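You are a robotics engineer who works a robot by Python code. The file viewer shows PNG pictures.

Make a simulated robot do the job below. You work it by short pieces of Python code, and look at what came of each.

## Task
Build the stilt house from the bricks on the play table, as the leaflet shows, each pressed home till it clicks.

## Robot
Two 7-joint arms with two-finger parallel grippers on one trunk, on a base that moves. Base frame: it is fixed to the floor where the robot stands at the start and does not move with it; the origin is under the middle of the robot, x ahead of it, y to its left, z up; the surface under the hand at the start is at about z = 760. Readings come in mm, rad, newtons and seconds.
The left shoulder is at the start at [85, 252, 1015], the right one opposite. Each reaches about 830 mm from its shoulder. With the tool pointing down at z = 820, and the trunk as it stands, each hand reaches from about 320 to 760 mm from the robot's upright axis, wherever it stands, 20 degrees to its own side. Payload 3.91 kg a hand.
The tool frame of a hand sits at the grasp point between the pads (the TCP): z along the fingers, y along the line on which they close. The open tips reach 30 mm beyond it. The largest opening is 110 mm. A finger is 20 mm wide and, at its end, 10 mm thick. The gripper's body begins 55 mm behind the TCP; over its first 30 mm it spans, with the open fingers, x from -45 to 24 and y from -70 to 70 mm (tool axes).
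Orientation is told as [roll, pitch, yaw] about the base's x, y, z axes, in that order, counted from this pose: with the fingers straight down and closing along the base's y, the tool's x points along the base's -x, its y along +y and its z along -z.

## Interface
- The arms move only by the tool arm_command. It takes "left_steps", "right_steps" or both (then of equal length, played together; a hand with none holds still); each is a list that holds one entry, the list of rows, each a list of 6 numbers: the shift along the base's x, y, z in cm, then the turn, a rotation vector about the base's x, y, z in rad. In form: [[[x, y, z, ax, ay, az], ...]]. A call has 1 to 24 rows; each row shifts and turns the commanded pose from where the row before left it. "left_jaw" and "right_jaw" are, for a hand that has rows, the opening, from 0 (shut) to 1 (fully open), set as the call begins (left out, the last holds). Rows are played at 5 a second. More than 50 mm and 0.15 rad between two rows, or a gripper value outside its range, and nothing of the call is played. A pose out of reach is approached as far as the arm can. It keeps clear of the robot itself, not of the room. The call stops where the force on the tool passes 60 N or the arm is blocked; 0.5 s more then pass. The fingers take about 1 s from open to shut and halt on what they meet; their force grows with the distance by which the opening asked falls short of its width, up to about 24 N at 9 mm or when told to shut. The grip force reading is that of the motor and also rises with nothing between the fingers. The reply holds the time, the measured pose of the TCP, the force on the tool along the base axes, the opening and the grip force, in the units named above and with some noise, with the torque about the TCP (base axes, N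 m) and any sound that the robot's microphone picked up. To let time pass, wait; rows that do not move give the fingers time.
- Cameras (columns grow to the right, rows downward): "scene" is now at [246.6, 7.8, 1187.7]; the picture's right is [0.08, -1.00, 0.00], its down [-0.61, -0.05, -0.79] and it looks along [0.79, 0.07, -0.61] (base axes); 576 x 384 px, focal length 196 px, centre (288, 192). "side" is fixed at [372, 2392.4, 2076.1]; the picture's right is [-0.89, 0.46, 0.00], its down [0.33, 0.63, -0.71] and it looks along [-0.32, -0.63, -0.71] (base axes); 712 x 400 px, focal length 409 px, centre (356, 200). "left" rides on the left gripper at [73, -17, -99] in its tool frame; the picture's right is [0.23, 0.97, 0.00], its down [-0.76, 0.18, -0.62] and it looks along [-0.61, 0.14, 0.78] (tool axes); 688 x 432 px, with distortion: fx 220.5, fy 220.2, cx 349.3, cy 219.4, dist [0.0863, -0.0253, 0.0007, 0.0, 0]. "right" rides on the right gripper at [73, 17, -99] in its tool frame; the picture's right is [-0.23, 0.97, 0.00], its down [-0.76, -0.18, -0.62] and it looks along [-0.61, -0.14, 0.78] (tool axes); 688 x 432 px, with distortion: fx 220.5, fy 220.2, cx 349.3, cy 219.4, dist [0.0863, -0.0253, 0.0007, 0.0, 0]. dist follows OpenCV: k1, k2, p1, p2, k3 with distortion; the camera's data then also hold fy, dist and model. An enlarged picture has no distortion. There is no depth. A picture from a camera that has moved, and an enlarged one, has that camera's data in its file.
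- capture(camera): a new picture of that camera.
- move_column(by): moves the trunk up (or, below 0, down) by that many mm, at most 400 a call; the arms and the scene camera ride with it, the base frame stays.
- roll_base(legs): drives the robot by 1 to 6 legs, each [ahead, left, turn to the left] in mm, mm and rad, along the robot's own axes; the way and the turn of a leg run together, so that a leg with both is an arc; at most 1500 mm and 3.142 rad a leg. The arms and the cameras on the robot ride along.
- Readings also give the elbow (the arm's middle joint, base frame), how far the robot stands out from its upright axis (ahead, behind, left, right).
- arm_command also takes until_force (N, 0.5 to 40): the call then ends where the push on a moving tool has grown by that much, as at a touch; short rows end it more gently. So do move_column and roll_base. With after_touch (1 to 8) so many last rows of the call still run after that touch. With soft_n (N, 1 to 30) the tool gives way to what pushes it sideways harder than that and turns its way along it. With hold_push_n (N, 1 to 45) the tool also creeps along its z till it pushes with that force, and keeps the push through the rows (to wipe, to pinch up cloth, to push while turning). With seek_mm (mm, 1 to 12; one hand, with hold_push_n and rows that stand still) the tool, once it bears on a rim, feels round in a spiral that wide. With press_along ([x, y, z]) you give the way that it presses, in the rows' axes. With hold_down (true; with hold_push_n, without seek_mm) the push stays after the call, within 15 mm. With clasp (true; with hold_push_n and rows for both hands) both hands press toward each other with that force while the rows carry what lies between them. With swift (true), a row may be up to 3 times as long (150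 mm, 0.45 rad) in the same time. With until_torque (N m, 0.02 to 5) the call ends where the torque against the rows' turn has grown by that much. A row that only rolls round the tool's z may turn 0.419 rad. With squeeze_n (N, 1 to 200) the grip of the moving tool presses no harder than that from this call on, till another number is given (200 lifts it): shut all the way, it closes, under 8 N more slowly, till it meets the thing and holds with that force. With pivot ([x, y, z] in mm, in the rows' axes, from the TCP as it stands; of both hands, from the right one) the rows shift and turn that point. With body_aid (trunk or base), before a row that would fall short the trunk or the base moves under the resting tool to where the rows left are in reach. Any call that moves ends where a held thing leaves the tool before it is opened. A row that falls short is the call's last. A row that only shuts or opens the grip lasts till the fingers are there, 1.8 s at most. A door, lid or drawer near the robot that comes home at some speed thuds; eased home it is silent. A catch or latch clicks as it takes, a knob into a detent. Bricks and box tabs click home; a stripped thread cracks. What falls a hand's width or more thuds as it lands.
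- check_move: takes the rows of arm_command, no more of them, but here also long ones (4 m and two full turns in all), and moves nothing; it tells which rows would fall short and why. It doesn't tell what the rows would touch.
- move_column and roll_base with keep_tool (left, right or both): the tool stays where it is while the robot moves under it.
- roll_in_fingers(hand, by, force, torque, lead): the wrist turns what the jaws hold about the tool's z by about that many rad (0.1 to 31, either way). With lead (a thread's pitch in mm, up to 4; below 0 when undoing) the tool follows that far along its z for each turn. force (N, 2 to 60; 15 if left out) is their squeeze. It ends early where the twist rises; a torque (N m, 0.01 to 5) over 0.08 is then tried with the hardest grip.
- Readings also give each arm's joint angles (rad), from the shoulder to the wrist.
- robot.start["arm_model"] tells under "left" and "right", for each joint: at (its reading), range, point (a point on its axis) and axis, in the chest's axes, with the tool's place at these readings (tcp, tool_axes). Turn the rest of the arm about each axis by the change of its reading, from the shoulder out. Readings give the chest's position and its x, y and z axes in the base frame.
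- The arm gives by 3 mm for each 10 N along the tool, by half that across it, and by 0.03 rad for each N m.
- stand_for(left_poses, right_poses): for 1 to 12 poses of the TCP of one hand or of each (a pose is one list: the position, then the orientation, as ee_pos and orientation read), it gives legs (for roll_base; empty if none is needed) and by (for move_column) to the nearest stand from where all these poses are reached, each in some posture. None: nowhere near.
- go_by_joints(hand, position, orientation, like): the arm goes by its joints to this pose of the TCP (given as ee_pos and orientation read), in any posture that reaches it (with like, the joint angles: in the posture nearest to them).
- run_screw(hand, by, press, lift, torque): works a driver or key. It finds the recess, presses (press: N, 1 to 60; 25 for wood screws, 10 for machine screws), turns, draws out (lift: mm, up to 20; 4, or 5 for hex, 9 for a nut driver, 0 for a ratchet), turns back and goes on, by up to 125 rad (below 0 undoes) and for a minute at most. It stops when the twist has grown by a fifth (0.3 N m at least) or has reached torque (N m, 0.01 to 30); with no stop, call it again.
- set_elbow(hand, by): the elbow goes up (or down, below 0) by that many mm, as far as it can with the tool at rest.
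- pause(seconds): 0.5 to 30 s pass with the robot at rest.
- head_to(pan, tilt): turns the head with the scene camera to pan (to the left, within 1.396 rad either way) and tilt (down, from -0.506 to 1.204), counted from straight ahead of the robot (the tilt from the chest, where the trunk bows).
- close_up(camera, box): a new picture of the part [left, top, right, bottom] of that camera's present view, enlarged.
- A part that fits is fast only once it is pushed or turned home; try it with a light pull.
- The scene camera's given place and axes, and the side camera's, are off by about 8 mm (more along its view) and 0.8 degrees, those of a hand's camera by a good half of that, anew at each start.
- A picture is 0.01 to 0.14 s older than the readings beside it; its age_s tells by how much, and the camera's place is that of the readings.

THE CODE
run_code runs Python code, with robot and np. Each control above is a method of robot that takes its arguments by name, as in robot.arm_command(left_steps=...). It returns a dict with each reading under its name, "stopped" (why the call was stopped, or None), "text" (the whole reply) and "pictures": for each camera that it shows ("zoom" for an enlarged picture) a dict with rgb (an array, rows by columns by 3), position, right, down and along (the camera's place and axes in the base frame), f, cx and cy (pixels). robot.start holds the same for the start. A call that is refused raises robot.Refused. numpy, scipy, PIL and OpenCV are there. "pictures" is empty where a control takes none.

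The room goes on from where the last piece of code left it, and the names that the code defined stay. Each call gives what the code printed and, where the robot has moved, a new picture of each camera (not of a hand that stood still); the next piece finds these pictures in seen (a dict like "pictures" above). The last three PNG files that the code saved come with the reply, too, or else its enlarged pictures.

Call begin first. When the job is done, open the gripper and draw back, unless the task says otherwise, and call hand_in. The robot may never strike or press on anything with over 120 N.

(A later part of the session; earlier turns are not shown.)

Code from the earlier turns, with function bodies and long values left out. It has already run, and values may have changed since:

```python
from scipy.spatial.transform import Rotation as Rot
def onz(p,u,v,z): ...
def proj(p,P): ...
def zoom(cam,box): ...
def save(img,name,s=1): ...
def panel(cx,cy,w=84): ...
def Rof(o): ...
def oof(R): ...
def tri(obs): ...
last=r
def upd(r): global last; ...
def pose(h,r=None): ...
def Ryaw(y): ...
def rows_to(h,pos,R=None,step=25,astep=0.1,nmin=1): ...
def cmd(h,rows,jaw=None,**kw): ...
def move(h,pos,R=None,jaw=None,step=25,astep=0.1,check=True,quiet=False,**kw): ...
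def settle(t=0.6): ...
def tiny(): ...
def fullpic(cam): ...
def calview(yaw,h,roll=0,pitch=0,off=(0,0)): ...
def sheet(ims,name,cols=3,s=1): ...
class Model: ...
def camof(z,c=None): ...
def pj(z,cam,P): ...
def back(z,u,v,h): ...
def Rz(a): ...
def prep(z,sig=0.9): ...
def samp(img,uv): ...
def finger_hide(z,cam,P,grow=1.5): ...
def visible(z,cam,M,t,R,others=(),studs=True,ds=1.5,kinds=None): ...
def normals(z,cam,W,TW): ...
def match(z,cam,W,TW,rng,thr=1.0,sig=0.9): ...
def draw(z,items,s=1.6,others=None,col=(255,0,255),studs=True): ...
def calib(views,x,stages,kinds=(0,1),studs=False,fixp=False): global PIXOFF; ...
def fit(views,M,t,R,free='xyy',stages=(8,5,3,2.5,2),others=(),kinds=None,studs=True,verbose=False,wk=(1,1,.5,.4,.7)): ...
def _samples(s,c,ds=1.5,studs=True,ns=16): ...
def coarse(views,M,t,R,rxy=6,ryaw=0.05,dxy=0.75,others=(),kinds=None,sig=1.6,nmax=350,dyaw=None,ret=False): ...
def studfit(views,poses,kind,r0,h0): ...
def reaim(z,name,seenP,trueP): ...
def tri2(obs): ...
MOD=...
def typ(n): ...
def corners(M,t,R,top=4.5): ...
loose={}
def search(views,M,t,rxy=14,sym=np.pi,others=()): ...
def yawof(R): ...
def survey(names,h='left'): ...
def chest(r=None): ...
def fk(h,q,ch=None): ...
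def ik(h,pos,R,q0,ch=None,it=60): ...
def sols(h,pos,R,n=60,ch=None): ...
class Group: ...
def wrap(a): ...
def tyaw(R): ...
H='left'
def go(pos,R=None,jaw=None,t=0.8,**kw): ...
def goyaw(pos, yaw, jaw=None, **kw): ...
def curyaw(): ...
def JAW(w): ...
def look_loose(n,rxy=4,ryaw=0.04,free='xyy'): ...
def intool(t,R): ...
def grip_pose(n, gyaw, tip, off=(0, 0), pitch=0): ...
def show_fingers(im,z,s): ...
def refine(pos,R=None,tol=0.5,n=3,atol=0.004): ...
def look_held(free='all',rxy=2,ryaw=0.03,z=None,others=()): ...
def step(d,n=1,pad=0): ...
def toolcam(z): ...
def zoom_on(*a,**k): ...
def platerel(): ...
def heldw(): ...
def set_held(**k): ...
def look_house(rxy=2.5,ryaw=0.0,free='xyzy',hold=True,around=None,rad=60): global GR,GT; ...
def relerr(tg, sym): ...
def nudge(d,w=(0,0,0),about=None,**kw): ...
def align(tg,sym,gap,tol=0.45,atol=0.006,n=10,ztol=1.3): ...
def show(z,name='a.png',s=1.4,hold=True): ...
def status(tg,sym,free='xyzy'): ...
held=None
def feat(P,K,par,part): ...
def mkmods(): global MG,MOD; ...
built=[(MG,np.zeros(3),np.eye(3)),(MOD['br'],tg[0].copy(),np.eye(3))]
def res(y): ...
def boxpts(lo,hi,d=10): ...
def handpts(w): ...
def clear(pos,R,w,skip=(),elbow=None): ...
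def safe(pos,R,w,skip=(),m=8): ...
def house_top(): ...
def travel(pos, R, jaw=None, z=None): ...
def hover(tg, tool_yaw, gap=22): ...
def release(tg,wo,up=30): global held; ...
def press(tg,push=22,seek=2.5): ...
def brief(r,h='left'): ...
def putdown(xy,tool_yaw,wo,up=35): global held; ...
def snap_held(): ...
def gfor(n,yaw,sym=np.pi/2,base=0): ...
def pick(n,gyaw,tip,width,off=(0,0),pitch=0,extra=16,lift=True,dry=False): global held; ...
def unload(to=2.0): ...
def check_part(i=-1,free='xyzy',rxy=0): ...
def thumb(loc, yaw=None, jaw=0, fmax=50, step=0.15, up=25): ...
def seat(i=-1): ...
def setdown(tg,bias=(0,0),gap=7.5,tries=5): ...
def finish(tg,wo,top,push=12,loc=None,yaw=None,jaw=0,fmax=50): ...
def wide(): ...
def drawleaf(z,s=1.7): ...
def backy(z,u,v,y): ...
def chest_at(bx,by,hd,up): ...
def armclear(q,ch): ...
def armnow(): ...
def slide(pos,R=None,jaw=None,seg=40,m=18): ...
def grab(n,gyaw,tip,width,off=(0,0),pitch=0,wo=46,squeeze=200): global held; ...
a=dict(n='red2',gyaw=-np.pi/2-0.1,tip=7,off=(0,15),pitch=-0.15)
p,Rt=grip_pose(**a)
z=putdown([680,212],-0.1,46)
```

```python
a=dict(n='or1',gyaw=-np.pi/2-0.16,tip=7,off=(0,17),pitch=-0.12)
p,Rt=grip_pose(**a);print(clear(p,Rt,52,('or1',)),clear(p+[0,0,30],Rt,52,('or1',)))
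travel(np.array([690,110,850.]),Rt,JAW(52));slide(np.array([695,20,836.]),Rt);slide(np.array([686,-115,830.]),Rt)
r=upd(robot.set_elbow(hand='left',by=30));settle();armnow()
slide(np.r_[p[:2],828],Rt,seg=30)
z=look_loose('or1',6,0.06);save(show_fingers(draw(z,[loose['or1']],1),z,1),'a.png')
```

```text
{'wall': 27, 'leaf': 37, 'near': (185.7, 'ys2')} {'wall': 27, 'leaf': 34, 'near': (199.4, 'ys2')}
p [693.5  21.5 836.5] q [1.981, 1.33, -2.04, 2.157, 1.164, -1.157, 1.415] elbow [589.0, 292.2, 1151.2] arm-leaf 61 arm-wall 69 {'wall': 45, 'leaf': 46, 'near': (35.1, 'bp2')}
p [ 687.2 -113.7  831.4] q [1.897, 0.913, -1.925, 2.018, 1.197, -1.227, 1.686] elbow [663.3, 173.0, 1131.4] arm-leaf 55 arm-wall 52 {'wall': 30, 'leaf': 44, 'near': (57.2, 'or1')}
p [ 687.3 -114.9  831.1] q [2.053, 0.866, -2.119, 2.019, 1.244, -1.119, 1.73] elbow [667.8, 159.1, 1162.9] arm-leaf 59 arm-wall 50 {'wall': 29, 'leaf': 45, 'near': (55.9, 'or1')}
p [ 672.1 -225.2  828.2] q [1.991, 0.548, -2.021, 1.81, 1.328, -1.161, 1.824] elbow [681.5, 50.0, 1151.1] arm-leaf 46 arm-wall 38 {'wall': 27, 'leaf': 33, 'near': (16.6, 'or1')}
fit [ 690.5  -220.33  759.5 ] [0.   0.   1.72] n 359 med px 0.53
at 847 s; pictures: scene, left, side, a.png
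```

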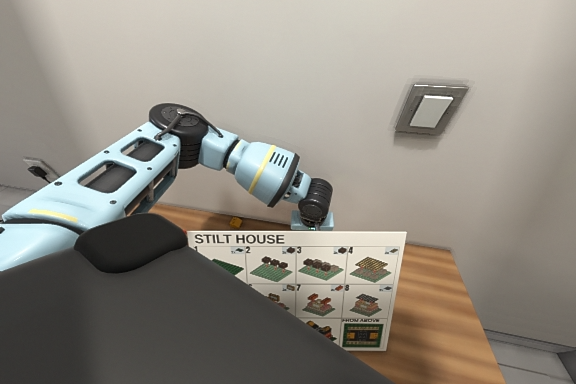

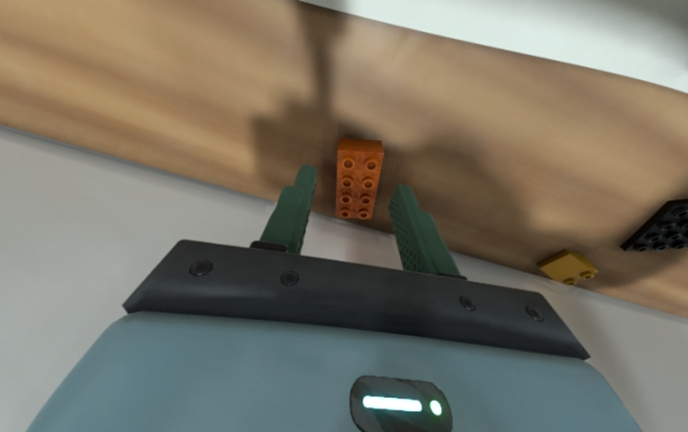

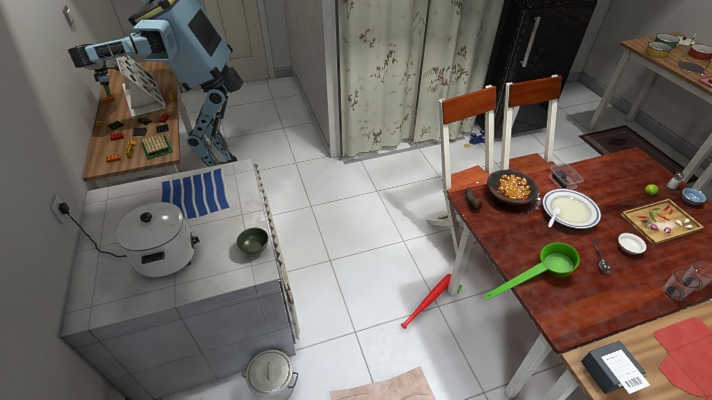

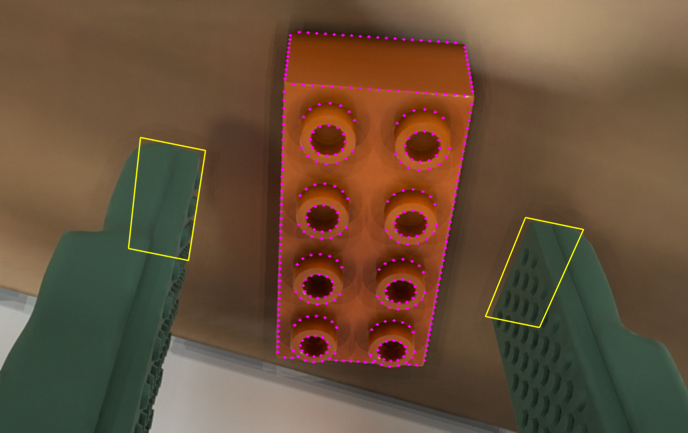

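```python
grab(**a,width=31.4,wo=52)
nudge([0,0,25],step=8,until_force=6);settle(0.5);z=set_held(rxy=3,ryaw=0.04);armnow()
slide(np.array([685,-115,838.]));slide(np.array([695,10,842.]));slide(np.array([690,110,845.]))
z=putdown([712,305],-0.1,46);armnow();save(draw(z,[loose['or1']],1),'a.png')
for pt in (-0.3,-0.4,-0.45):
    p,Rt=grip_pose('ys2',np.pi/2,0.8+10*abs(np.sin(pt)),(0,-3),pt);print(pt,tyaw(Rt),clear(p,Rt,46,('ys2',)),clear(p+[0,0,45],Rt,46,('ys2',)))
```

```text
fit [ 690.5  -220.31  759.5 ] [0.   0.   1.72] n 360 med px 0.47
fit [ 689.8  -220.55  760.57] [0.   0.   1.71] n 363 med px 0.33
{'wall': 30, 'leaf': 39, 'near': (185.4, 'ys2')}
fit [ 689.82 -219.82  760.53] [0.   0.   1.72] n 358 med px 0.37
grip offset [-0.59  0.55  0.32]
p [ 670.  -222.8  797. ] q [1.939, 0.525, -2.054, 1.773, 1.272, -1.114, 1.85] elbow [678.2, 46.4, 1135.9] arm-leaf 41 arm-wall 41 {'wall': 29, 'leaf': 38, 'near': (7.6, 'or1')}
left p [ 669.9 -222.8  797. ] o [0.001, -0.124, -0.012] F [0.2, -0.2, 0.8] w 30.6 gf 24.2 
held [-16.24  -0.04  38.96] [0.0036, 0.0119, 1.5692]
p [ 668.9 -223.9  821.4] q [1.977, 0.545, -2.028, 1.815, 1.306, -1.155, 1.845] elbow [681.0, 54.6, 1143.8] arm-leaf 41 arm-wall 41 {'wall': 30, 'leaf': 34, 'near': (197.3, 'ys2')}
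p [ 683.9 -115.2  838.7] q [2.061, 0.874, -2.11, 2.044, 1.244, -1.14, 1.745] elbow [666.1, 160.9, 1165.7] arm-leaf 57 arm-wall 54 {'wall': 33, 'leaf': 40, 'near': (115.4, 'ys2')}
p [696.1   9.9 841.9] q [2.073, 1.288, -2.131, 2.157, 1.178, -1.147, 1.457] elbow [599.3, 278.9, 1162.3] arm-leaf 61 arm-wall 68 {'wall': 40, 'leaf': 41, 'near': (40.3, 'ys2')}
p [689.6 109.6 845.6] q [2.059, 1.618, -2.1, 2.182, 1.173, -1.15, 1.148] elbow [515.4, 353.4, 1151.9] arm-leaf 96 arm-wall 89 {'wall': 63, 'leaf': 57, 'near': (44.2, 'bp2')}
down at [714.92 305.95 759.99]
fit [714.35 306.4  759.5 ] [0.   0.   1.48] n 409 med px 0.33
p [693.6 308.8 831. ] q [2.084, 2.007, -2.056, 1.866, 1.36, -1.075, 0.316] elbow [396.7, 392.3, 1138.3] arm-leaf 187 arm-wall 118 {'wall': 97, 'leaf': 248, 'near': (17.8, 'or1')}
-0.3 -0.22565498862089745 {'wall': 15, 'leaf': 68, 'near': (24.9, 'bp2')} {'wall': 15, 'leaf': 82, 'near': (45.5, 'bp2')}
-0.4 -0.22565498862089742 {'wall': 24, 'leaf': 55, 'near': (22.7, 'bp2')} {'wall': 24, 'leaf': 63, 'near': (45.8, 'bp2')}
-0.45 -0.2256549886208974 {'wall': 26, 'leaf': 48, 'near': (21.6, 'bp2')} {'wall': 26, 'leaf': 55, 'near': (45.9, 'bp2')}
at 891 s; pictures: scene, left, side, a.png
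```

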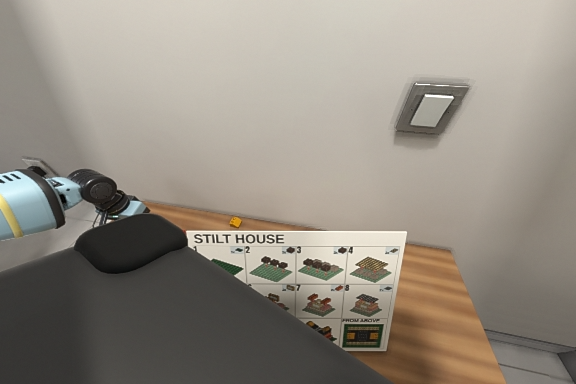

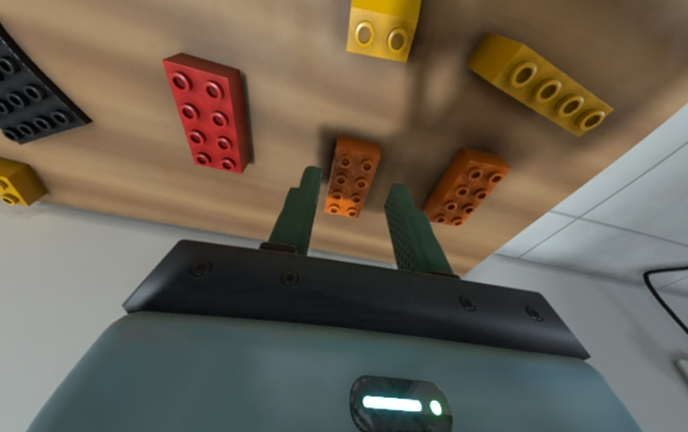

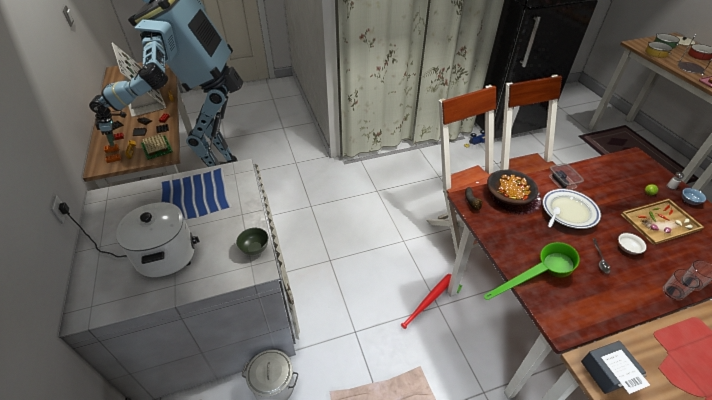

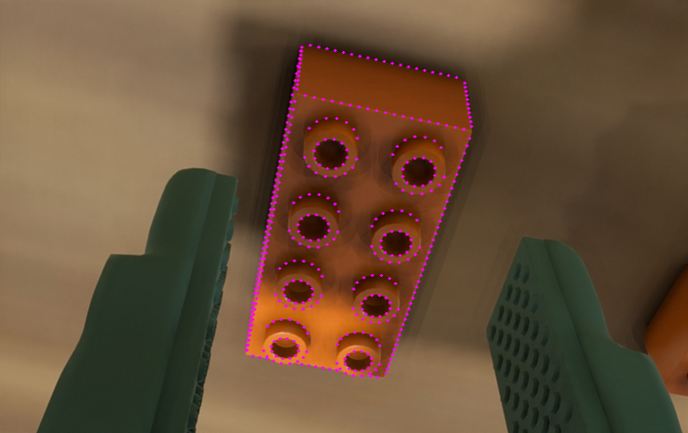

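```python
pt=-0.38;a=dict(n='ys2',gyaw=np.pi/2,tip=0.7+10*abs(np.sin(pt)),off=(0,-1),pitch=pt)
p,Rt=grip_pose(**a)
travel(np.array([715,130,850.]),Rt,JAW(46));slide(np.r_[p[:2],826],Rt,seg=30)
grab(**a,width=31.4,squeeze=10)
nudge([0,0,5],step=2,until_force=5);settle(0.5);brief(last);z=set_held(rxy=3,ryaw=0.03);save(draw(z,[heldw()],1.3),'a.png')
```

```text
p [741.9  30.6 825.8] q [2.042, 1.372, -2.166, 2.133, 0.848, -0.974, 1.312] elbow [582.8, 299.1, 1143.5] arm-leaf 68 arm-wall 73 {'wall': 20, 'leaf': 70, 'near': (12.9, 'ys2')}
fit [754.46  29.51 759.5 ] [ 0.   0.  -1.8] n 172 med px 0.31
fit [753.11  29.41 760.7 ] [ 0.    0.   -1.79] n 168 med px 0.6
{'wall': 22, 'leaf': 59, 'near': (24.3, 'bp2')}
fit [753.42  28.47 760.  ] [ 0.   0.  -1.8] n 161 med px 0.56
fit [753.65  29.11 760.29] [ 0.   0.  -1.8] n 157 med px 0.62
grip offset [-0.45  0.2  -0.74]
p [742.3  31.7 793.3] q [1.953, 1.328, -2.175, 2.073, 0.77, -0.897, 1.389] elbow [590.7, 292.6, 1139.3] arm-leaf 72 arm-wall 73 {'wall': 21, 'leaf': 59, 'near': (6.9, 'ys2')}
left p [742.3  31.7 793.4] o [-0.003, -0.383, -0.219] F [0.1, -0.4, 0.0] w 31.2 gf 9.0 
left p [741.9  31.8 798.2] o [-0.003, -0.383, -0.219] F [-0.2, -0.1, 0.4] w 31.2 gf 9.1 
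held [ 1.54 -0.07 35.01] [-0.0033, -0.004, -1.8]
at 913 s; pictures: scene, left, side, a.png
```

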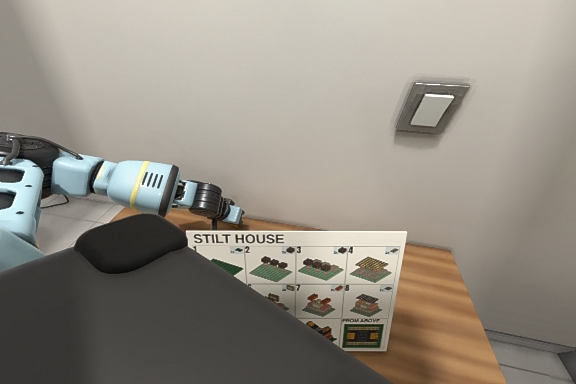

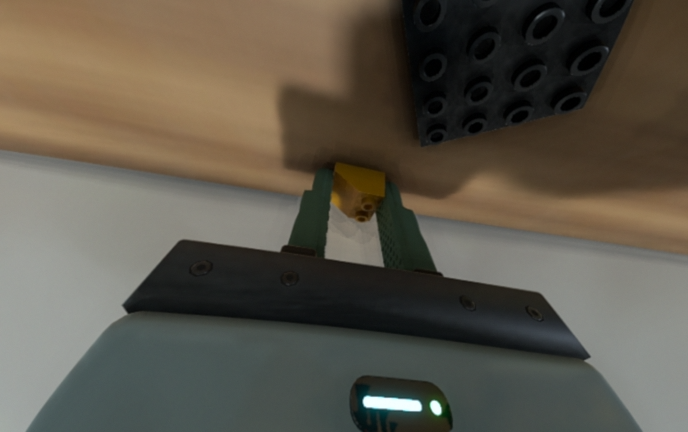

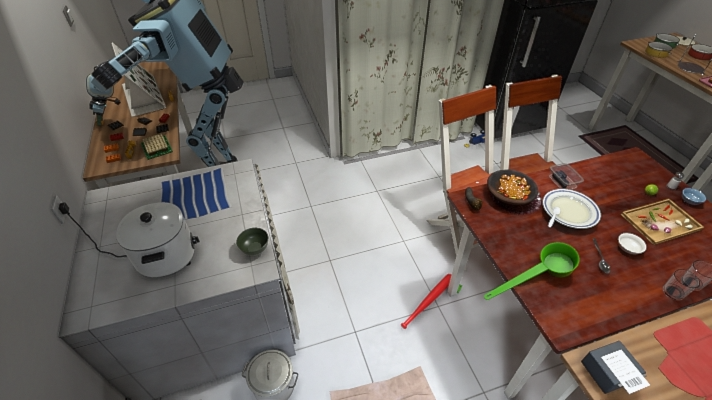

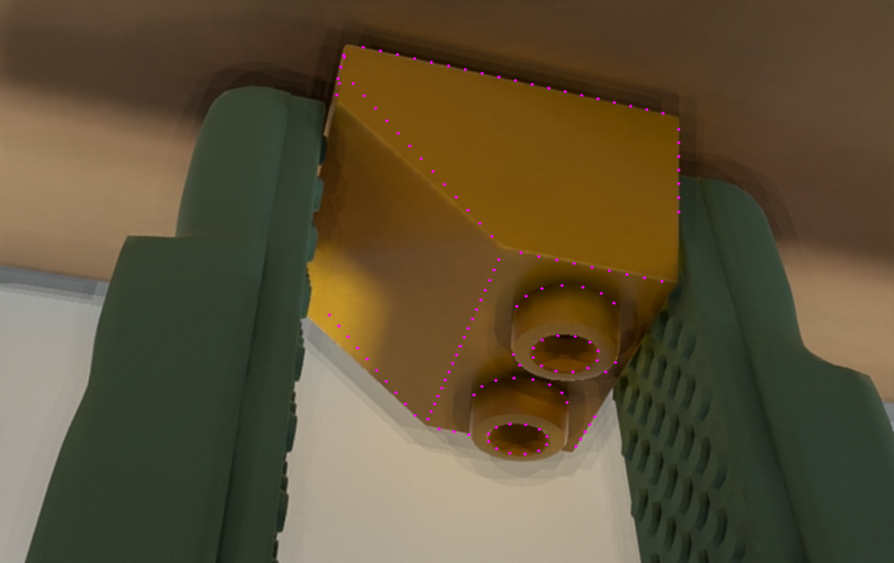

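```python
M,t,R=heldw();cam=camof(z)
best=[]
for lip in np.arange(3,9,0.25):
    M2=Model(2,2,19.2,True,lip=lip);P,T,K=visible(z,cam,M2,t,R,kinds=(0,1));uv,nn=normals(z,cam,P@R.T+t,T@R.T);gx,gy=prep(z,1.2)
    best.append((np.sqrt(np.linalg.norm(samp(gx,uv)*nn[:,:1]+samp(gy,uv)*nn[:,1:],axis=1)).mean(),lip))
print(sorted(best)[-4:]);LIP=float(max(best)[1]);keep=built;mkmods();held['M']=MOD['ys']
nudge([-8,2,35],step=8,until_force=5);settle(0.5);slide(np.array([715,130,845.]));z=set_held()
z=putdown([612,145],-0.2,44);armnow();save(draw(z,[loose['ys2']],1),'a.png')
```

```text
[(np.float64(2.4074199895153954), np.float64(7.25)), (np.float64(2.4080915999571975), np.float64(6.5)), (np.float64(2.4158013142225765), np.float64(6.75)), (np.float64(2.4483041391298945), np.float64(7.0))]
p [714.  130.2 845.1] q [1.991, 1.752, -2.061, 2.217, 0.918, -0.935, 0.976] elbow [476.7, 374.3, 1143.5] arm-leaf 107 arm-wall 115 {'wall': 64, 'leaf': 94, 'near': (43.5, 'bp2')}
held [ 1.    0.18 35.88] [-0.0005, 0.0001, -1.7907]
Traceback (most recent call last):
  File "code46", line 9, in putdown
    travel(T+[0,0,8]-Rt@held['t'],Rt)
    ~~~~~~^^^^^^^^^^^^^^^^^^^^^^^^^^^
  File "code42", line 44, in travel
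    go(pk,Rk,jaw,t=0.5 if k<n else 0.7)
    ~~^^^^^^^^^^^^^^^^^^^^^^^^^^^^^^^^^
  File "code27", line 20, in go
    r=move(H,pos,R,jaw,quiet=True,**kw)
  File "code8", line 28, in move
    if 'every row is in reach' not in t: raise RuntimeError(t)
                                         ^^^^^^^^^^^^^^^^^^^^^
RuntimeError: left hand would fall short: row 5 (row 5: joint 4 at its end (1 is at the shoulder); short by 19.0 mm and 0.0 rad; the last pose is in reach with the trunk moved by 50.0 mm; with body_aid the robot looks for a place from which the rows are in reach)
at 923 s; pictures: scene, left, side, 1692_zoom.png
```

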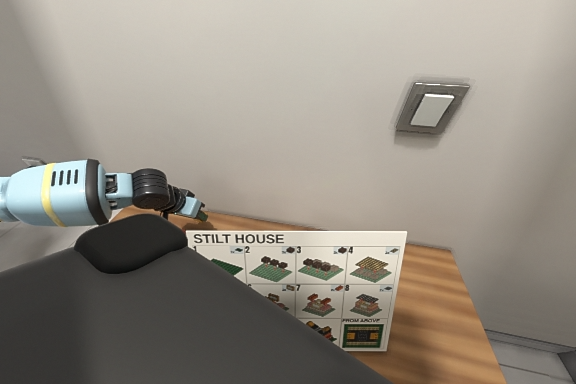

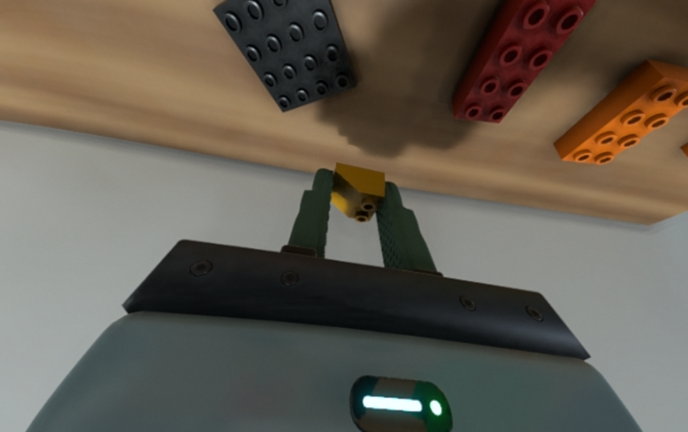

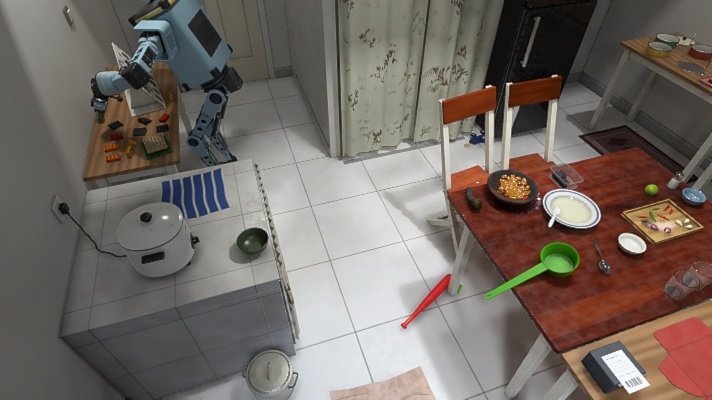

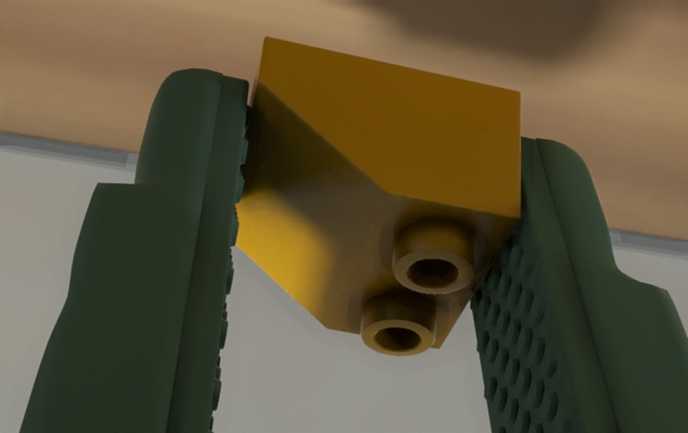

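```python
r=upd(robot.roll_base(legs=[[-75,-40,0]],keep_tool='left'));settle();print(r['stopped'],r['robot x, y, heading']);armnow()
z=putdown([612,145],-0.2,44);armnow();save(draw(z,[loose['ys2']],1),'a.png')
cmd(H,[[0]*6],squeeze_n=200);
```

```text
None [93.2, -132.1, -0.497]
p [714.9 130.4 860.2] q [1.99, 1.592, -1.951, 1.943, 1.138, -0.922, 0.798] elbow [440.8, 352.0, 1148.2] arm-leaf 108 arm-wall 115 {'wall': 64, 'leaf': 95, 'near': (58.6, 'bp2')}
down at [608.38 144.87 759.46]
fit [608.56 144.75 759.5 ] [ 0.    0.   -1.77] n 184 med px 0.64
p [598.  146.6 827.8] q [1.841, 1.815, -2.018, 2.279, 0.805, -0.869, 1.059] elbow [372.2, 381.0, 1157.0] arm-leaf 88 arm-wall 233 {'wall': 183, 'leaf': 67, 'near': (14.3, 'ys2')}
at 938 s; pictures: scene, right, left, side, a.png
```

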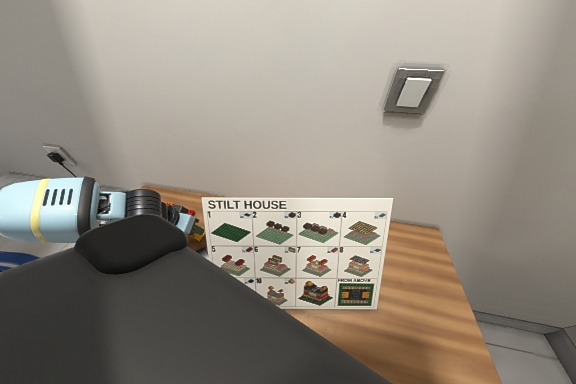

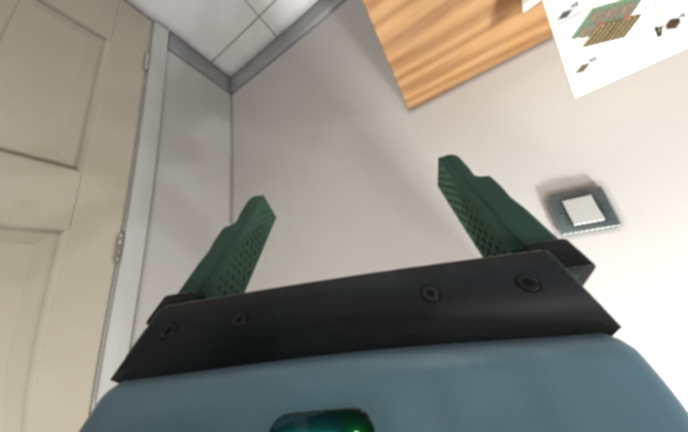

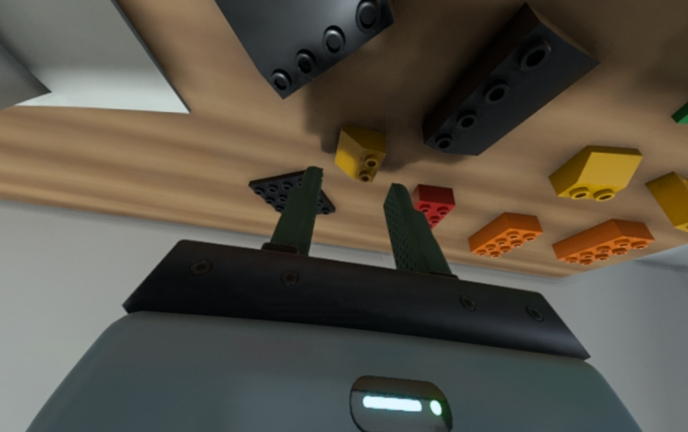

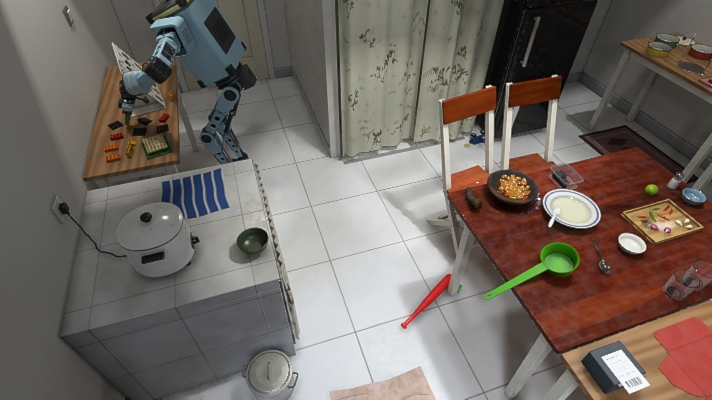

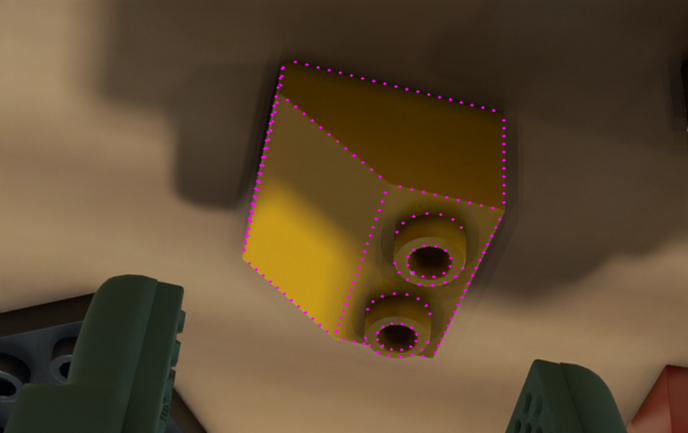

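```python
settle(); brief(last); print(held, list(loose), len(built), last['robot x, y, heading'])
go([610,170,880]);go([600,250,900],Ryaw(0),jaw=1);armnow()
r=upd(robot.roll_base(legs=[[0,0,0.497]],keep_tool='left'));settle();print(r['stopped'],r['robot x, y, heading']);armnow()
r=upd(robot.roll_base(legs=[[-45,110,0]],keep_tool='left'));settle();print(r['stopped'],r['robot x, y, heading']);armnow()
r=upd(robot.move_column(by=-50,keep_tool='left'));settle();print(r['stopped'],r['chest position']);armnow()
upd(robot.head_to(pan=0.55,tilt=0.75));tiny()
```

```text
left p [598.  146.6 827.7] o [-0.003, -0.384, -0.201] F [0.0, -0.8, -0.2] w 44.3 gf 0.1 
None ['win1', 'ys1', 'bp2', 'bs1', 'bs2', 'bp1', 'red1', 'or2', 'red2', 'or1', 'ys2'] 9 [93.0, -132.2, -0.497]
p [599.5 250.5 903.8] q [1.848, 1.936, -1.67, 2.019, 1.517, -1.33, 0.585] elbow [336.4, 392.0, 1170.8] arm-leaf 193 arm-wall 175 {'wall': 163, 'leaf': 152, 'near': (85.1, 'house')}
None [90.2, -126.5, -0.009]
p [604.8 247.6 901.1] q [1.913, 1.068, -1.644, 1.672, 1.511, -1.428, 0.616] elbow [339.3, 396.0, 1139.1] arm-leaf 189 arm-wall 172 {'wall': 159, 'leaf': 151, 'near': (85.7, 'house')}
None [44.1, -15.8, -0.011]
p [605.  248.3 903. ] q [1.915, 0.771, -1.632, 1.543, 1.51, -1.449, 0.784] elbow [366.5, 441.6, 1130.9] arm-leaf 190 arm-wall 172 {'wall': 159, 'leaf': 151, 'near': (87.3, 'house')}
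None [99.4, -17.6, 1115.4]
p [603.5 247.3 903. ] q [2.056, 0.806, -1.569, 1.616, 1.55, -1.555, 0.817] elbow [373.2, 452.3, 1097.6] arm-leaf 190 arm-wall 171 {'wall': 160, 'leaf': 150, 'near': (86.9, 'house')}
at 955 s; pictures: scene, right, left, side, t.png
```

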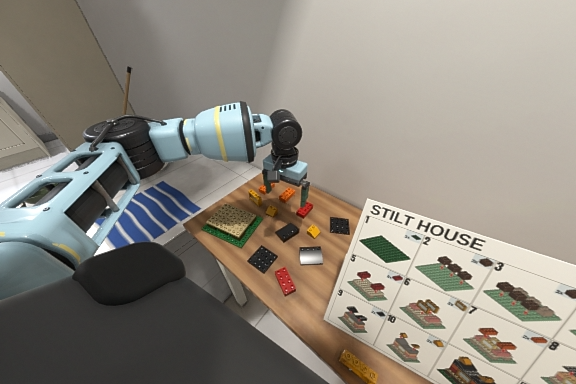

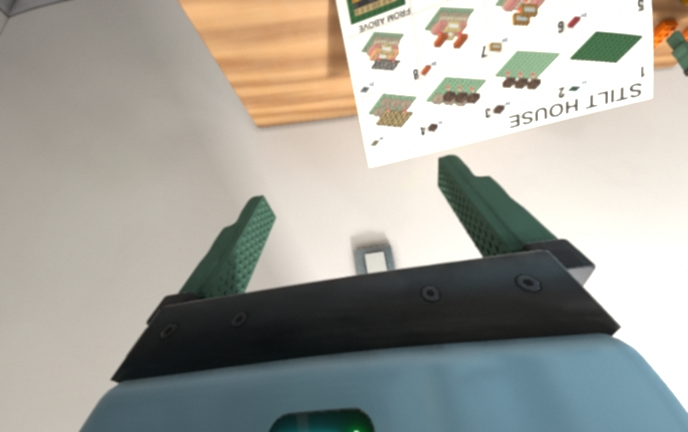

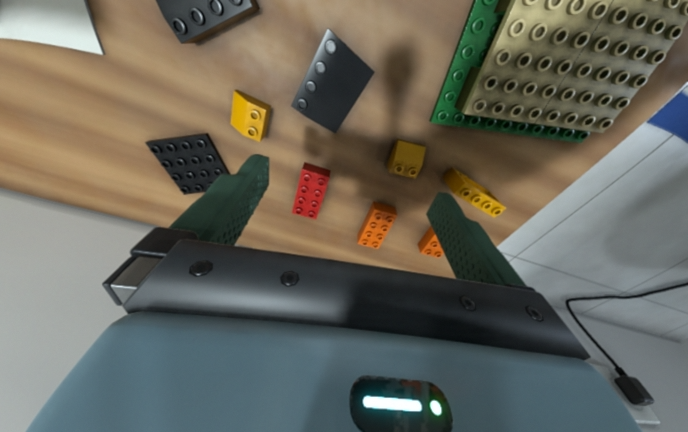

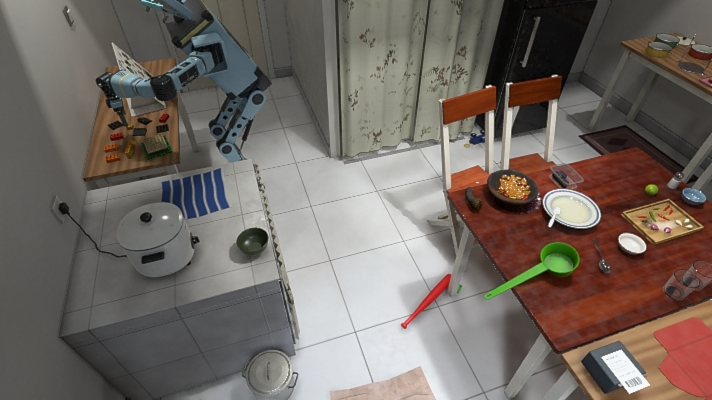

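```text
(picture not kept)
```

```python
go([450,220,900],Ryaw(0));armnow()
ims=survey(['bp1','red1'])
sheet(ims,'a.png',2,0.8)
for n in('red1','red2'):
    for g,w in((0,63.4),(-np.pi,63.4),(-np.pi/2,31.4),(np.pi/2,31.4)):
        p,Rt=grip_pose(n,g,7.5);print(n,round(g,2),round(tyaw(Rt),2),w,clear(p,Rt,w+16,(n,)),clear(p+[0,0,45],Rt,w+16,(n,))['leaf'])
```

```text
p [448.5 220.5 900.6] q [2.023, 1.019, -1.559, 2.246, 1.524, -1.564, 1.234] elbow [320.5, 500.3, 1096.4] arm-leaf 179 arm-wall 319 {'wall': 309, 'leaf': 118, 'near': (85.1, 'house')}
bp1 [451.14 236.25 759.5 ] 1.481
red1 [426.03 145.96 759.5 ] 2.55
red1 0 2.55 63.4 {'wall': 261, 'leaf': 48, 'near': (11.2, 'bp1')} 47
red1 -3.14 -0.59 63.4 {'wall': 306, 'leaf': 41, 'near': (11.2, 'bp1')} 57
red1 -1.57 0.98 31.4 {'wall': 293, 'leaf': 42, 'near': (24.3, 'bs2')} 56
red1 1.57 -2.16 31.4 {'wall': 300, 'leaf': 40, 'near': (24.3, 'bs2')} 42
red2 0 1.46 63.4 {'wall': 65, 'leaf': 145, 'near': (16.3, 'bs1')} 140
red2 -3.14 -1.68 63.4 {'wall': 64, 'leaf': 170, 'near': (16.3, 'bs1')} 167
red2 -1.57 -0.11 31.4 {'wall': 80, 'leaf': 154, 'near': (38.8, 'or1')} 153
red2 1.57 3.03 31.4 {'wall': 32, 'leaf': 151, 'near': (38.8, 'or1')} 157
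at 957 s; pictures: scene, left, side, a.png
```

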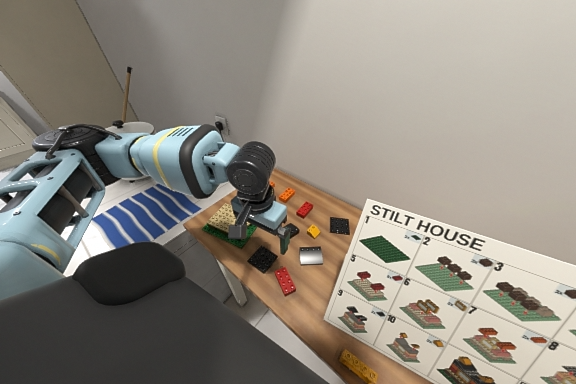

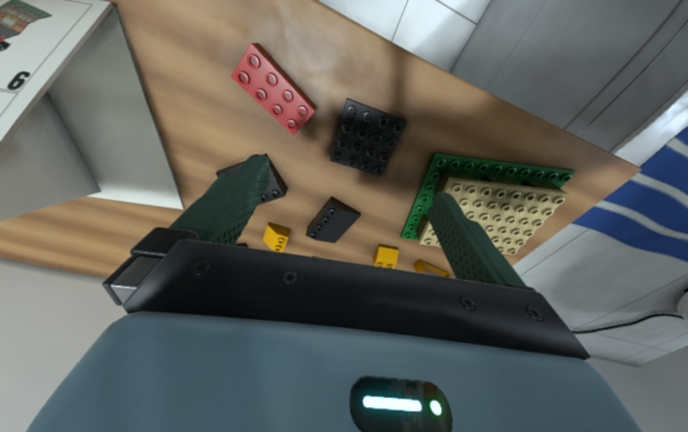

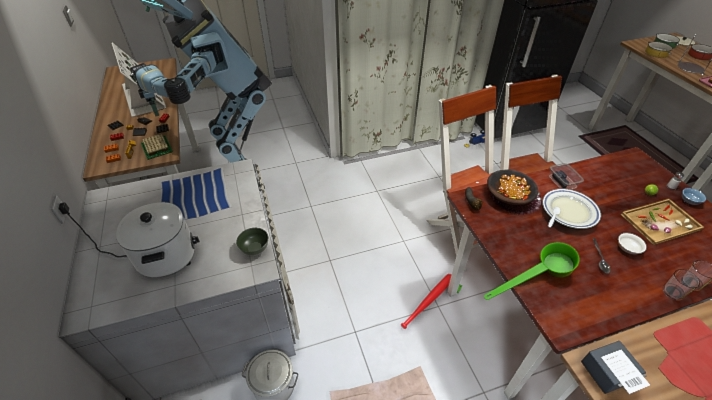

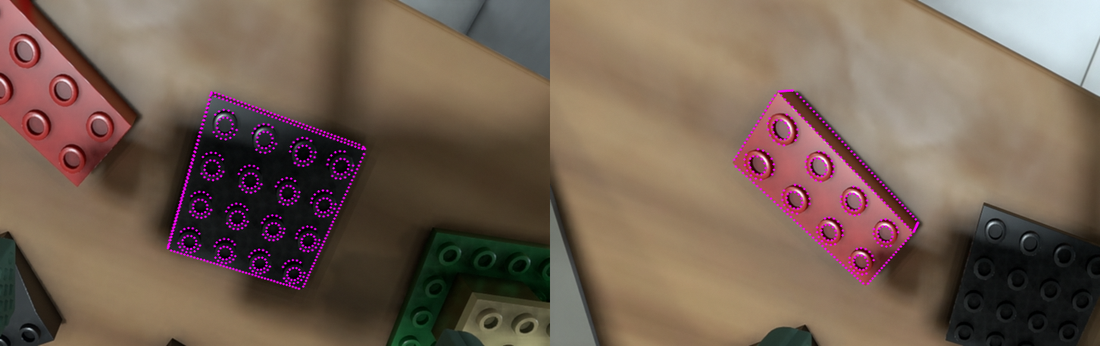

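```python
z=pick('red1',-np.pi,9,63.4);armnow()
tg=(np.array([0,-48.,32.0]),np.pi/2,np.pi)
go(pose(H)[0]+[0,25,45])
hover(tg,-1.5);armnow()
z,d=setdown(tg);show(z,'b.png',s=1)
z=finish(tg,74,34,push=22);show(z,s=1)
```

```text
clear {'wall': 306, 'leaf': 42, 'near': (11.2, 'bp1')} yaw -0.59
fit [426.46 144.95 759.5 ] [0.   0.   2.55] n 375 med px 0.35
fit [425.54 145.81 759.81] [0.   0.   2.55] n 374 med px 0.45
fit [426.72 145.74 760.64] [0.   0.   2.55] n 368 med px 0.52
fit [426.48 145.37 759.18] [0.   0.   2.55] n 370 med px 0.53
grip offset [ 0.58  0.37 -0.62]
left p [425.9 145.  798.7] o [0.0, 0.003, -0.592] F [-0.4, -0.2, 0.4] w 62.4 gf 23.6 
held [-0.87  0.1  40.1 ] [-0.0012, 0.0052, 2.5567]
p [427.  146.  810.3] q [1.873, 0.78, -1.698, 2.227, 1.285, -1.449, 0.892] elbow [373.4, 442.9, 1046.4] arm-leaf 105 arm-wall 331 {'wall': 304, 'leaf': 45, 'near': (21.0, 'bp1')}
held [-0.82  0.01 39.91] [0.0061, 0.0015, 1.6462]
house [506.75 397.19 759.28] 0.075
p [511.8 348.6 855.6] q [2.011, 1.199, -1.665, 1.932, 1.485, -1.44, -0.75] elbow [270.1, 535.3, 1091.7] arm-leaf 275 arm-wall 278 {'wall': 243, 'leaf': 263, 'near': (29.5, 'house')}
 err [ -1.28   1.16 -24.02] [0.002, -0.006, -0.0009]
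 err [ 0.17 -0.02 -7.32] [0.0011, -0.0081, -0.0014]
held [-0.69 -0.05 39.71] [0.0031, 0.0015, 1.6487]
 now [ 0.92 -0.06 -4.17] [0.0018, -0.003, -0.0021] F [-0.53, 0.1, 0.12] M [-0.01, 0.05, 0.0]
 err [ 0.02 -0.62 -6.73] [0.0018, -0.003, -0.0019]
 err [-0.49  0.18 -6.69] [0.0018, -0.003, -0.0018]
 err [ 0.36  0.73 -6.57] [0.0018, -0.003, -0.0022]
 err [ 0.02 -0.73 -6.49] [0.0018, -0.003, -0.0023]
 err [ 0.45  0.67 -6.55] [0.0018, -0.003, -0.0017]
 err [-0.46  0.14 -6.36] [0.0018, -0.003, -0.0021]
held [-0.69 -0.04 39.68] [0.0011, 0.0016, 1.6488]
 now [-0.05  0.14 -3.39] [0.0016, -0.001, 0.0007] F [-0.24, 0.08, 0.01] M [0.01, -0.03, 0.0]
left p [510.4 348.  831. ] o [0.0, 0.011, -1.499] F [-2.3, 2.5, 16.1] w 62.4 gf 23.5 ['heard: click']
held [-0.72 -0.03 39.73] [0.0011, -0.0004, 1.6489]
 now [-0.12  0.2   0.08] [-0.0004, -0.0012, 0.0006] F [-3.0, 2.02, 16.62] M [0.11, 0.15, -0.05]
unloaded [-0.26, -0.02, 2.79]
left p [510.6 348.5 830.3] o [0.0, 0.009, -1.501] F [0.2, 0.4, 0.1] w 73.8 gf 0.0 
house [505.43 396.69 760.01] 0.0785
seat check [ 0.05 -0.16  0.24] [0.0013, 0.0052, -0.0009]
seat check [ 0.15 -0.18  0.16] [0.0017, 0.0054, -0.0013]
OK True [505.33 396.72 760.11] 0.07846944761007885
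at 1000 s; pictures: scene, left, side, b.png, a.png
```

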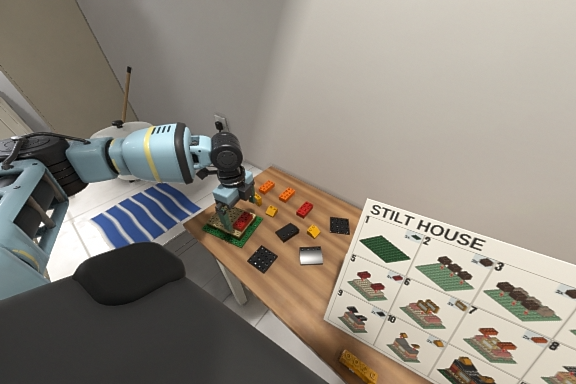

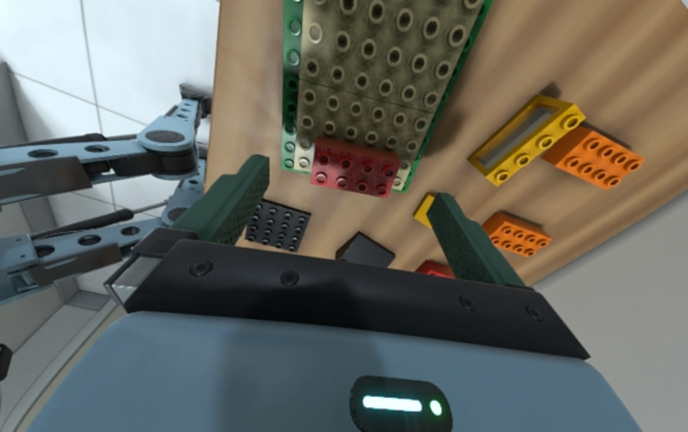

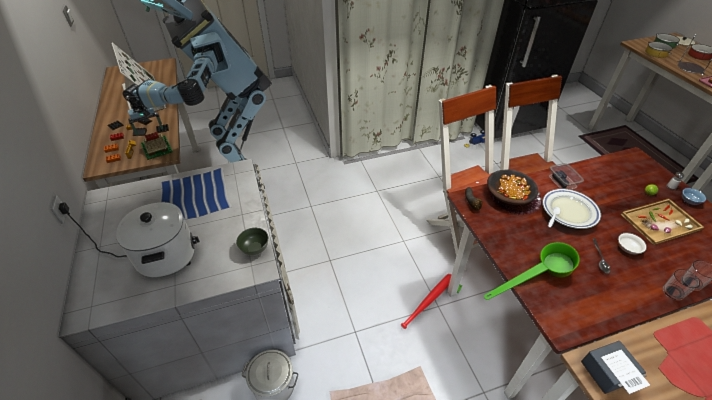

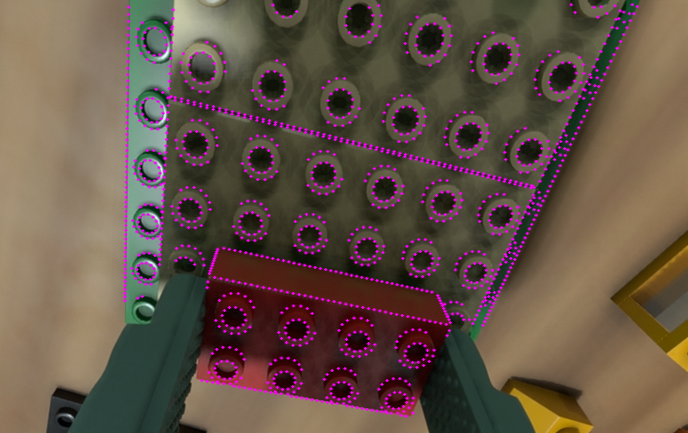

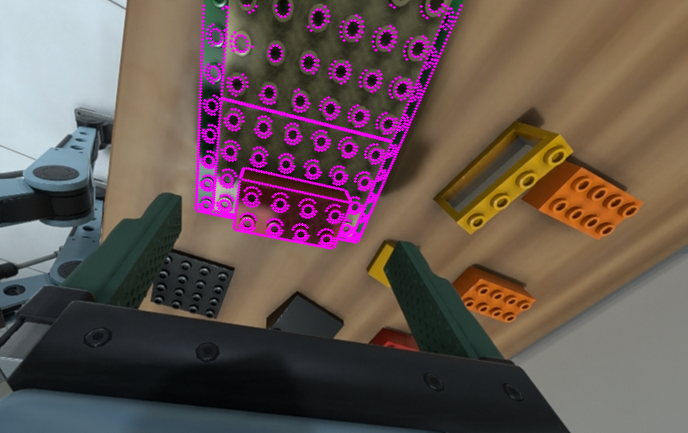

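```python
z=pick('red2',0,9,63.4);armnow()
tg=(np.array([0,48.,32.0]),np.pi/2,np.pi)
hover(tg,1.65);armnow()
z,d=setdown(tg)
z=finish(tg,74,34,push=22);show(z,s=1)
```

```text
clear {'wall': 65, 'leaf': 146, 'near': (17.2, 'bs1')} yaw 1.46
fit [680.56 212.4  759.5 ] [0.   0.   1.46] n 392 med px 0.38
fit [680.41 211.15 760.25] [0.   0.   1.46] n 393 med px 0.37
fit [679.7  211.54 760.11] [0.   0.   1.46] n 382 med px 0.34
fit [679.58 213.76 758.91] [0.   0.   1.46] n 382 med px 0.34
grip offset [-0.32 -0.14 -0.09]
left p [680.  213.9 798. ] o [0.001, 0.0, 1.464] F [0.3, -0.1, -0.1] w 62.5 gf 24.2 
held [-0.08 -0.14 39.28] [-0.0025, -0.0035, 1.4624]
p [679.9 212.2 811.4] q [1.894, 0.518, -1.564, 1.143, 1.457, -1.424, 2.107] elbow [420.6, 370.9, 1048.6] arm-leaf 172 arm-wall 92 {'wall': 63, 'leaf': 154, 'near': (32.1, 'bs1')}
held [-0.22  0.07 39.67] [-0.0012, 0.0007, 1.6471]
house [507.96 395.06 758.72] 0.076
p [501.8 443.4 852.1] q [1.88, 1.372, -1.525, 1.817, 1.497, -1.428, 2.107] elbow [216.8, 554.1, 1089.5] arm-leaf 376 arm-wall 306 {'wall': 273, 'leaf': 309, 'near': (26.7, 'house')}
 err [  2.4   -0.52 -21.67] [0.0006, 0.0013, -0.0006]
 err [ 0.71 -0.26 -6.74] [0.0031, -0.0046, -0.01]
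 err [ 0.17  0.66 -7.81] [0.001, -0.0037, -0.0008]
 err [ 0.21  0.61 -7.77] [0.001, -0.0037, -0.0008]
 err [-0.1  -0.79 -7.68] [0.001, -0.0037, -0.0008]
 err [ 0.02 -0.13 -7.12] [0.004, -0.0035, -0.001]
held [-0.28  0.09 39.8 ] [0.0018, 0.0037, 1.6451]
 now [ 0.17 -0.31 -3.03] [0.0039, -0.0015, -0.0011] F [-0.26, -0.27, -0.13] M [0.04, -0.01, -0.01]
left p [504.8 444.1 834.7] o [-0.002, 0.002, 1.646] F [-3.5, 1.8, 21.6] w 62.5 gf 24.1 
held [-0.29  0.1  39.78] [-0.0002, 0.0007, 1.6472]
 now [ 0.14 -0.31 -2.22] [0.0007, 0.0003, -0.0018] F [-3.94, 2.43, 20.77] M [0.06, 0.15, -0.08]
unloaded [0.94, 0.13, 2.18]
left p [504.2 443.7 832.9] o [0.007, 0.005, 1.638] F [0.2, 0.5, 0.3] w 73.8 gf 0.0 
house [508.   396.17 758.47] 0.0704
seat check [-0.27  0.09  2.62] [-0.0136, 0.0025, 0.0016]
['heard: click']
forces [3.3, 7.6, 8.1, 13.5, 17.3, 18.7, 20.0, 20.3, 20.8] click True [-2.8, -0.4, 20.8] None
unloaded [-0.14, -0.22, 2.33]
seat check [-0.28  0.41 -0.24] [0.0052, 0.0053, 0.0015]
OK True [507.98 395.84 759.38] 0.07008201148450863
at 1062 s; pictures: scene, left, side, a.png
```

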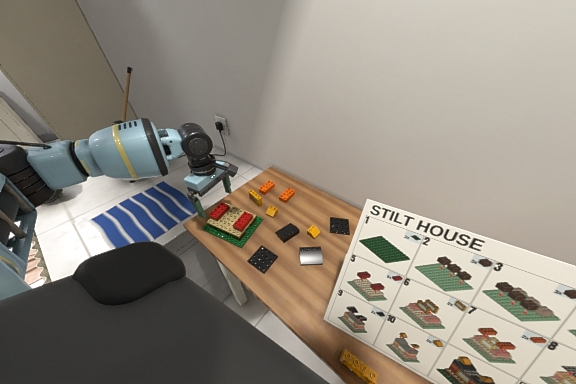

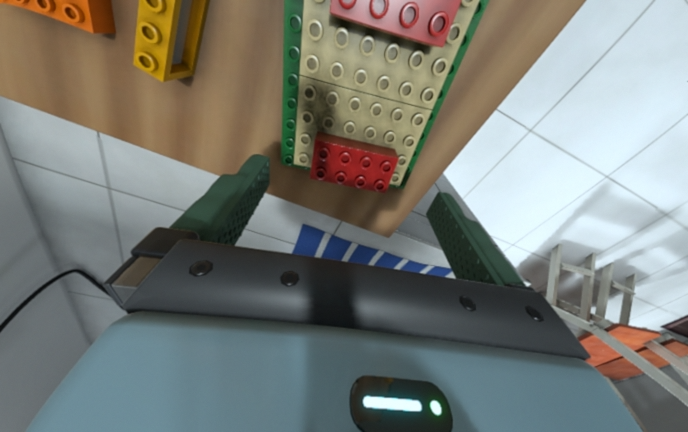

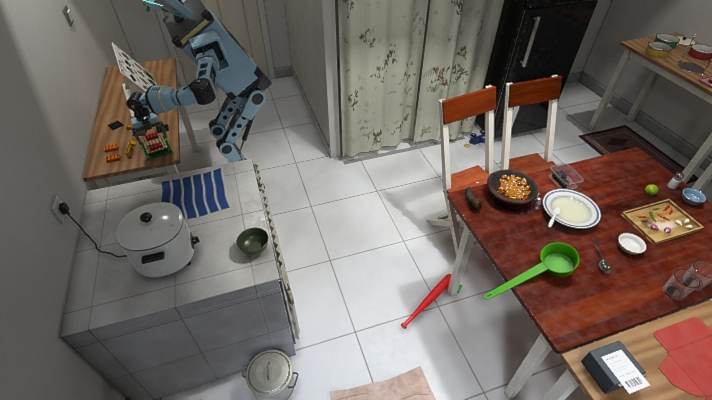

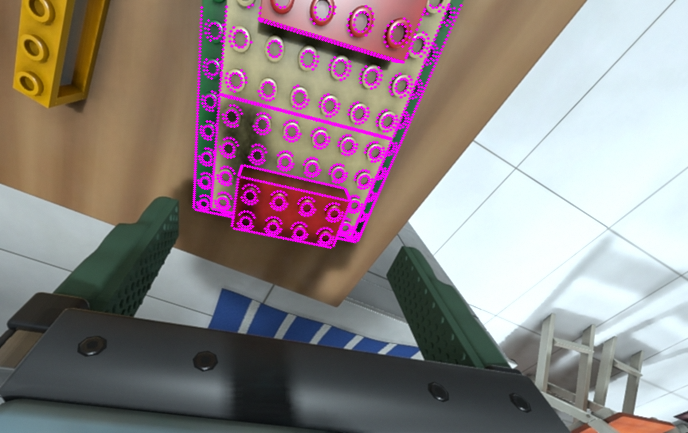

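```python
M,t,R=loose['win1'];ims=[]
travel(np.array([600,405,880.]),Ryaw(-0.31),1);z=look_loose('win1',6,0.06);ims.append(z['rgb'])
M,t,R=loose['win1']
travel(np.array([660,330,880.]),Ryaw(1.9),1);go([665,375,870],Ryaw(2.2));z=look_loose('win1',4,0.03);ims.append(z['rgb'])
go([650,380,890],Ryaw(1.0))
sheet(ims,'a.png',2)
z=pick('win1',-np.pi,27.5,63.4);save(draw(z,[heldw()],1.3),'b.png')
```

```text
fit [634.03 397.39 759.5 ] [0.   0.   2.83] n 289 med px 0.48
fit [632.62 396.98 759.5 ] [0.   0.   2.83] n 312 med px 0.38
clear {'wall': 156, 'leaf': 312, 'near': (20.0, 'ys1')} yaw -0.31
fit [633.15 395.9  759.5 ] [0.   0.   2.83] n 291 med px 0.52
fit [633.11 396.6  759.86] [0.   0.   2.83] n 289 med px 0.5
fit [632.73 397.23 758.76] [0.   0.   2.83] n 292 med px 0.47
fit [632.72 397.39 759.68] [0.   0.   2.83] n 285 med px 0.53
grip offset [-0.68 -0.21  0.48]
left p [634.2 397.5 816.5] o [0.0, 0.0, -0.316] F [-0.3, -0.2, 0.1] w 63.0 gf 24.0 
held [ 0.42  0.21 57.32] [-0.0057, -0.0004, 2.8305]
at 1091 s; pictures: scene, left, side, a.png, b.png
```

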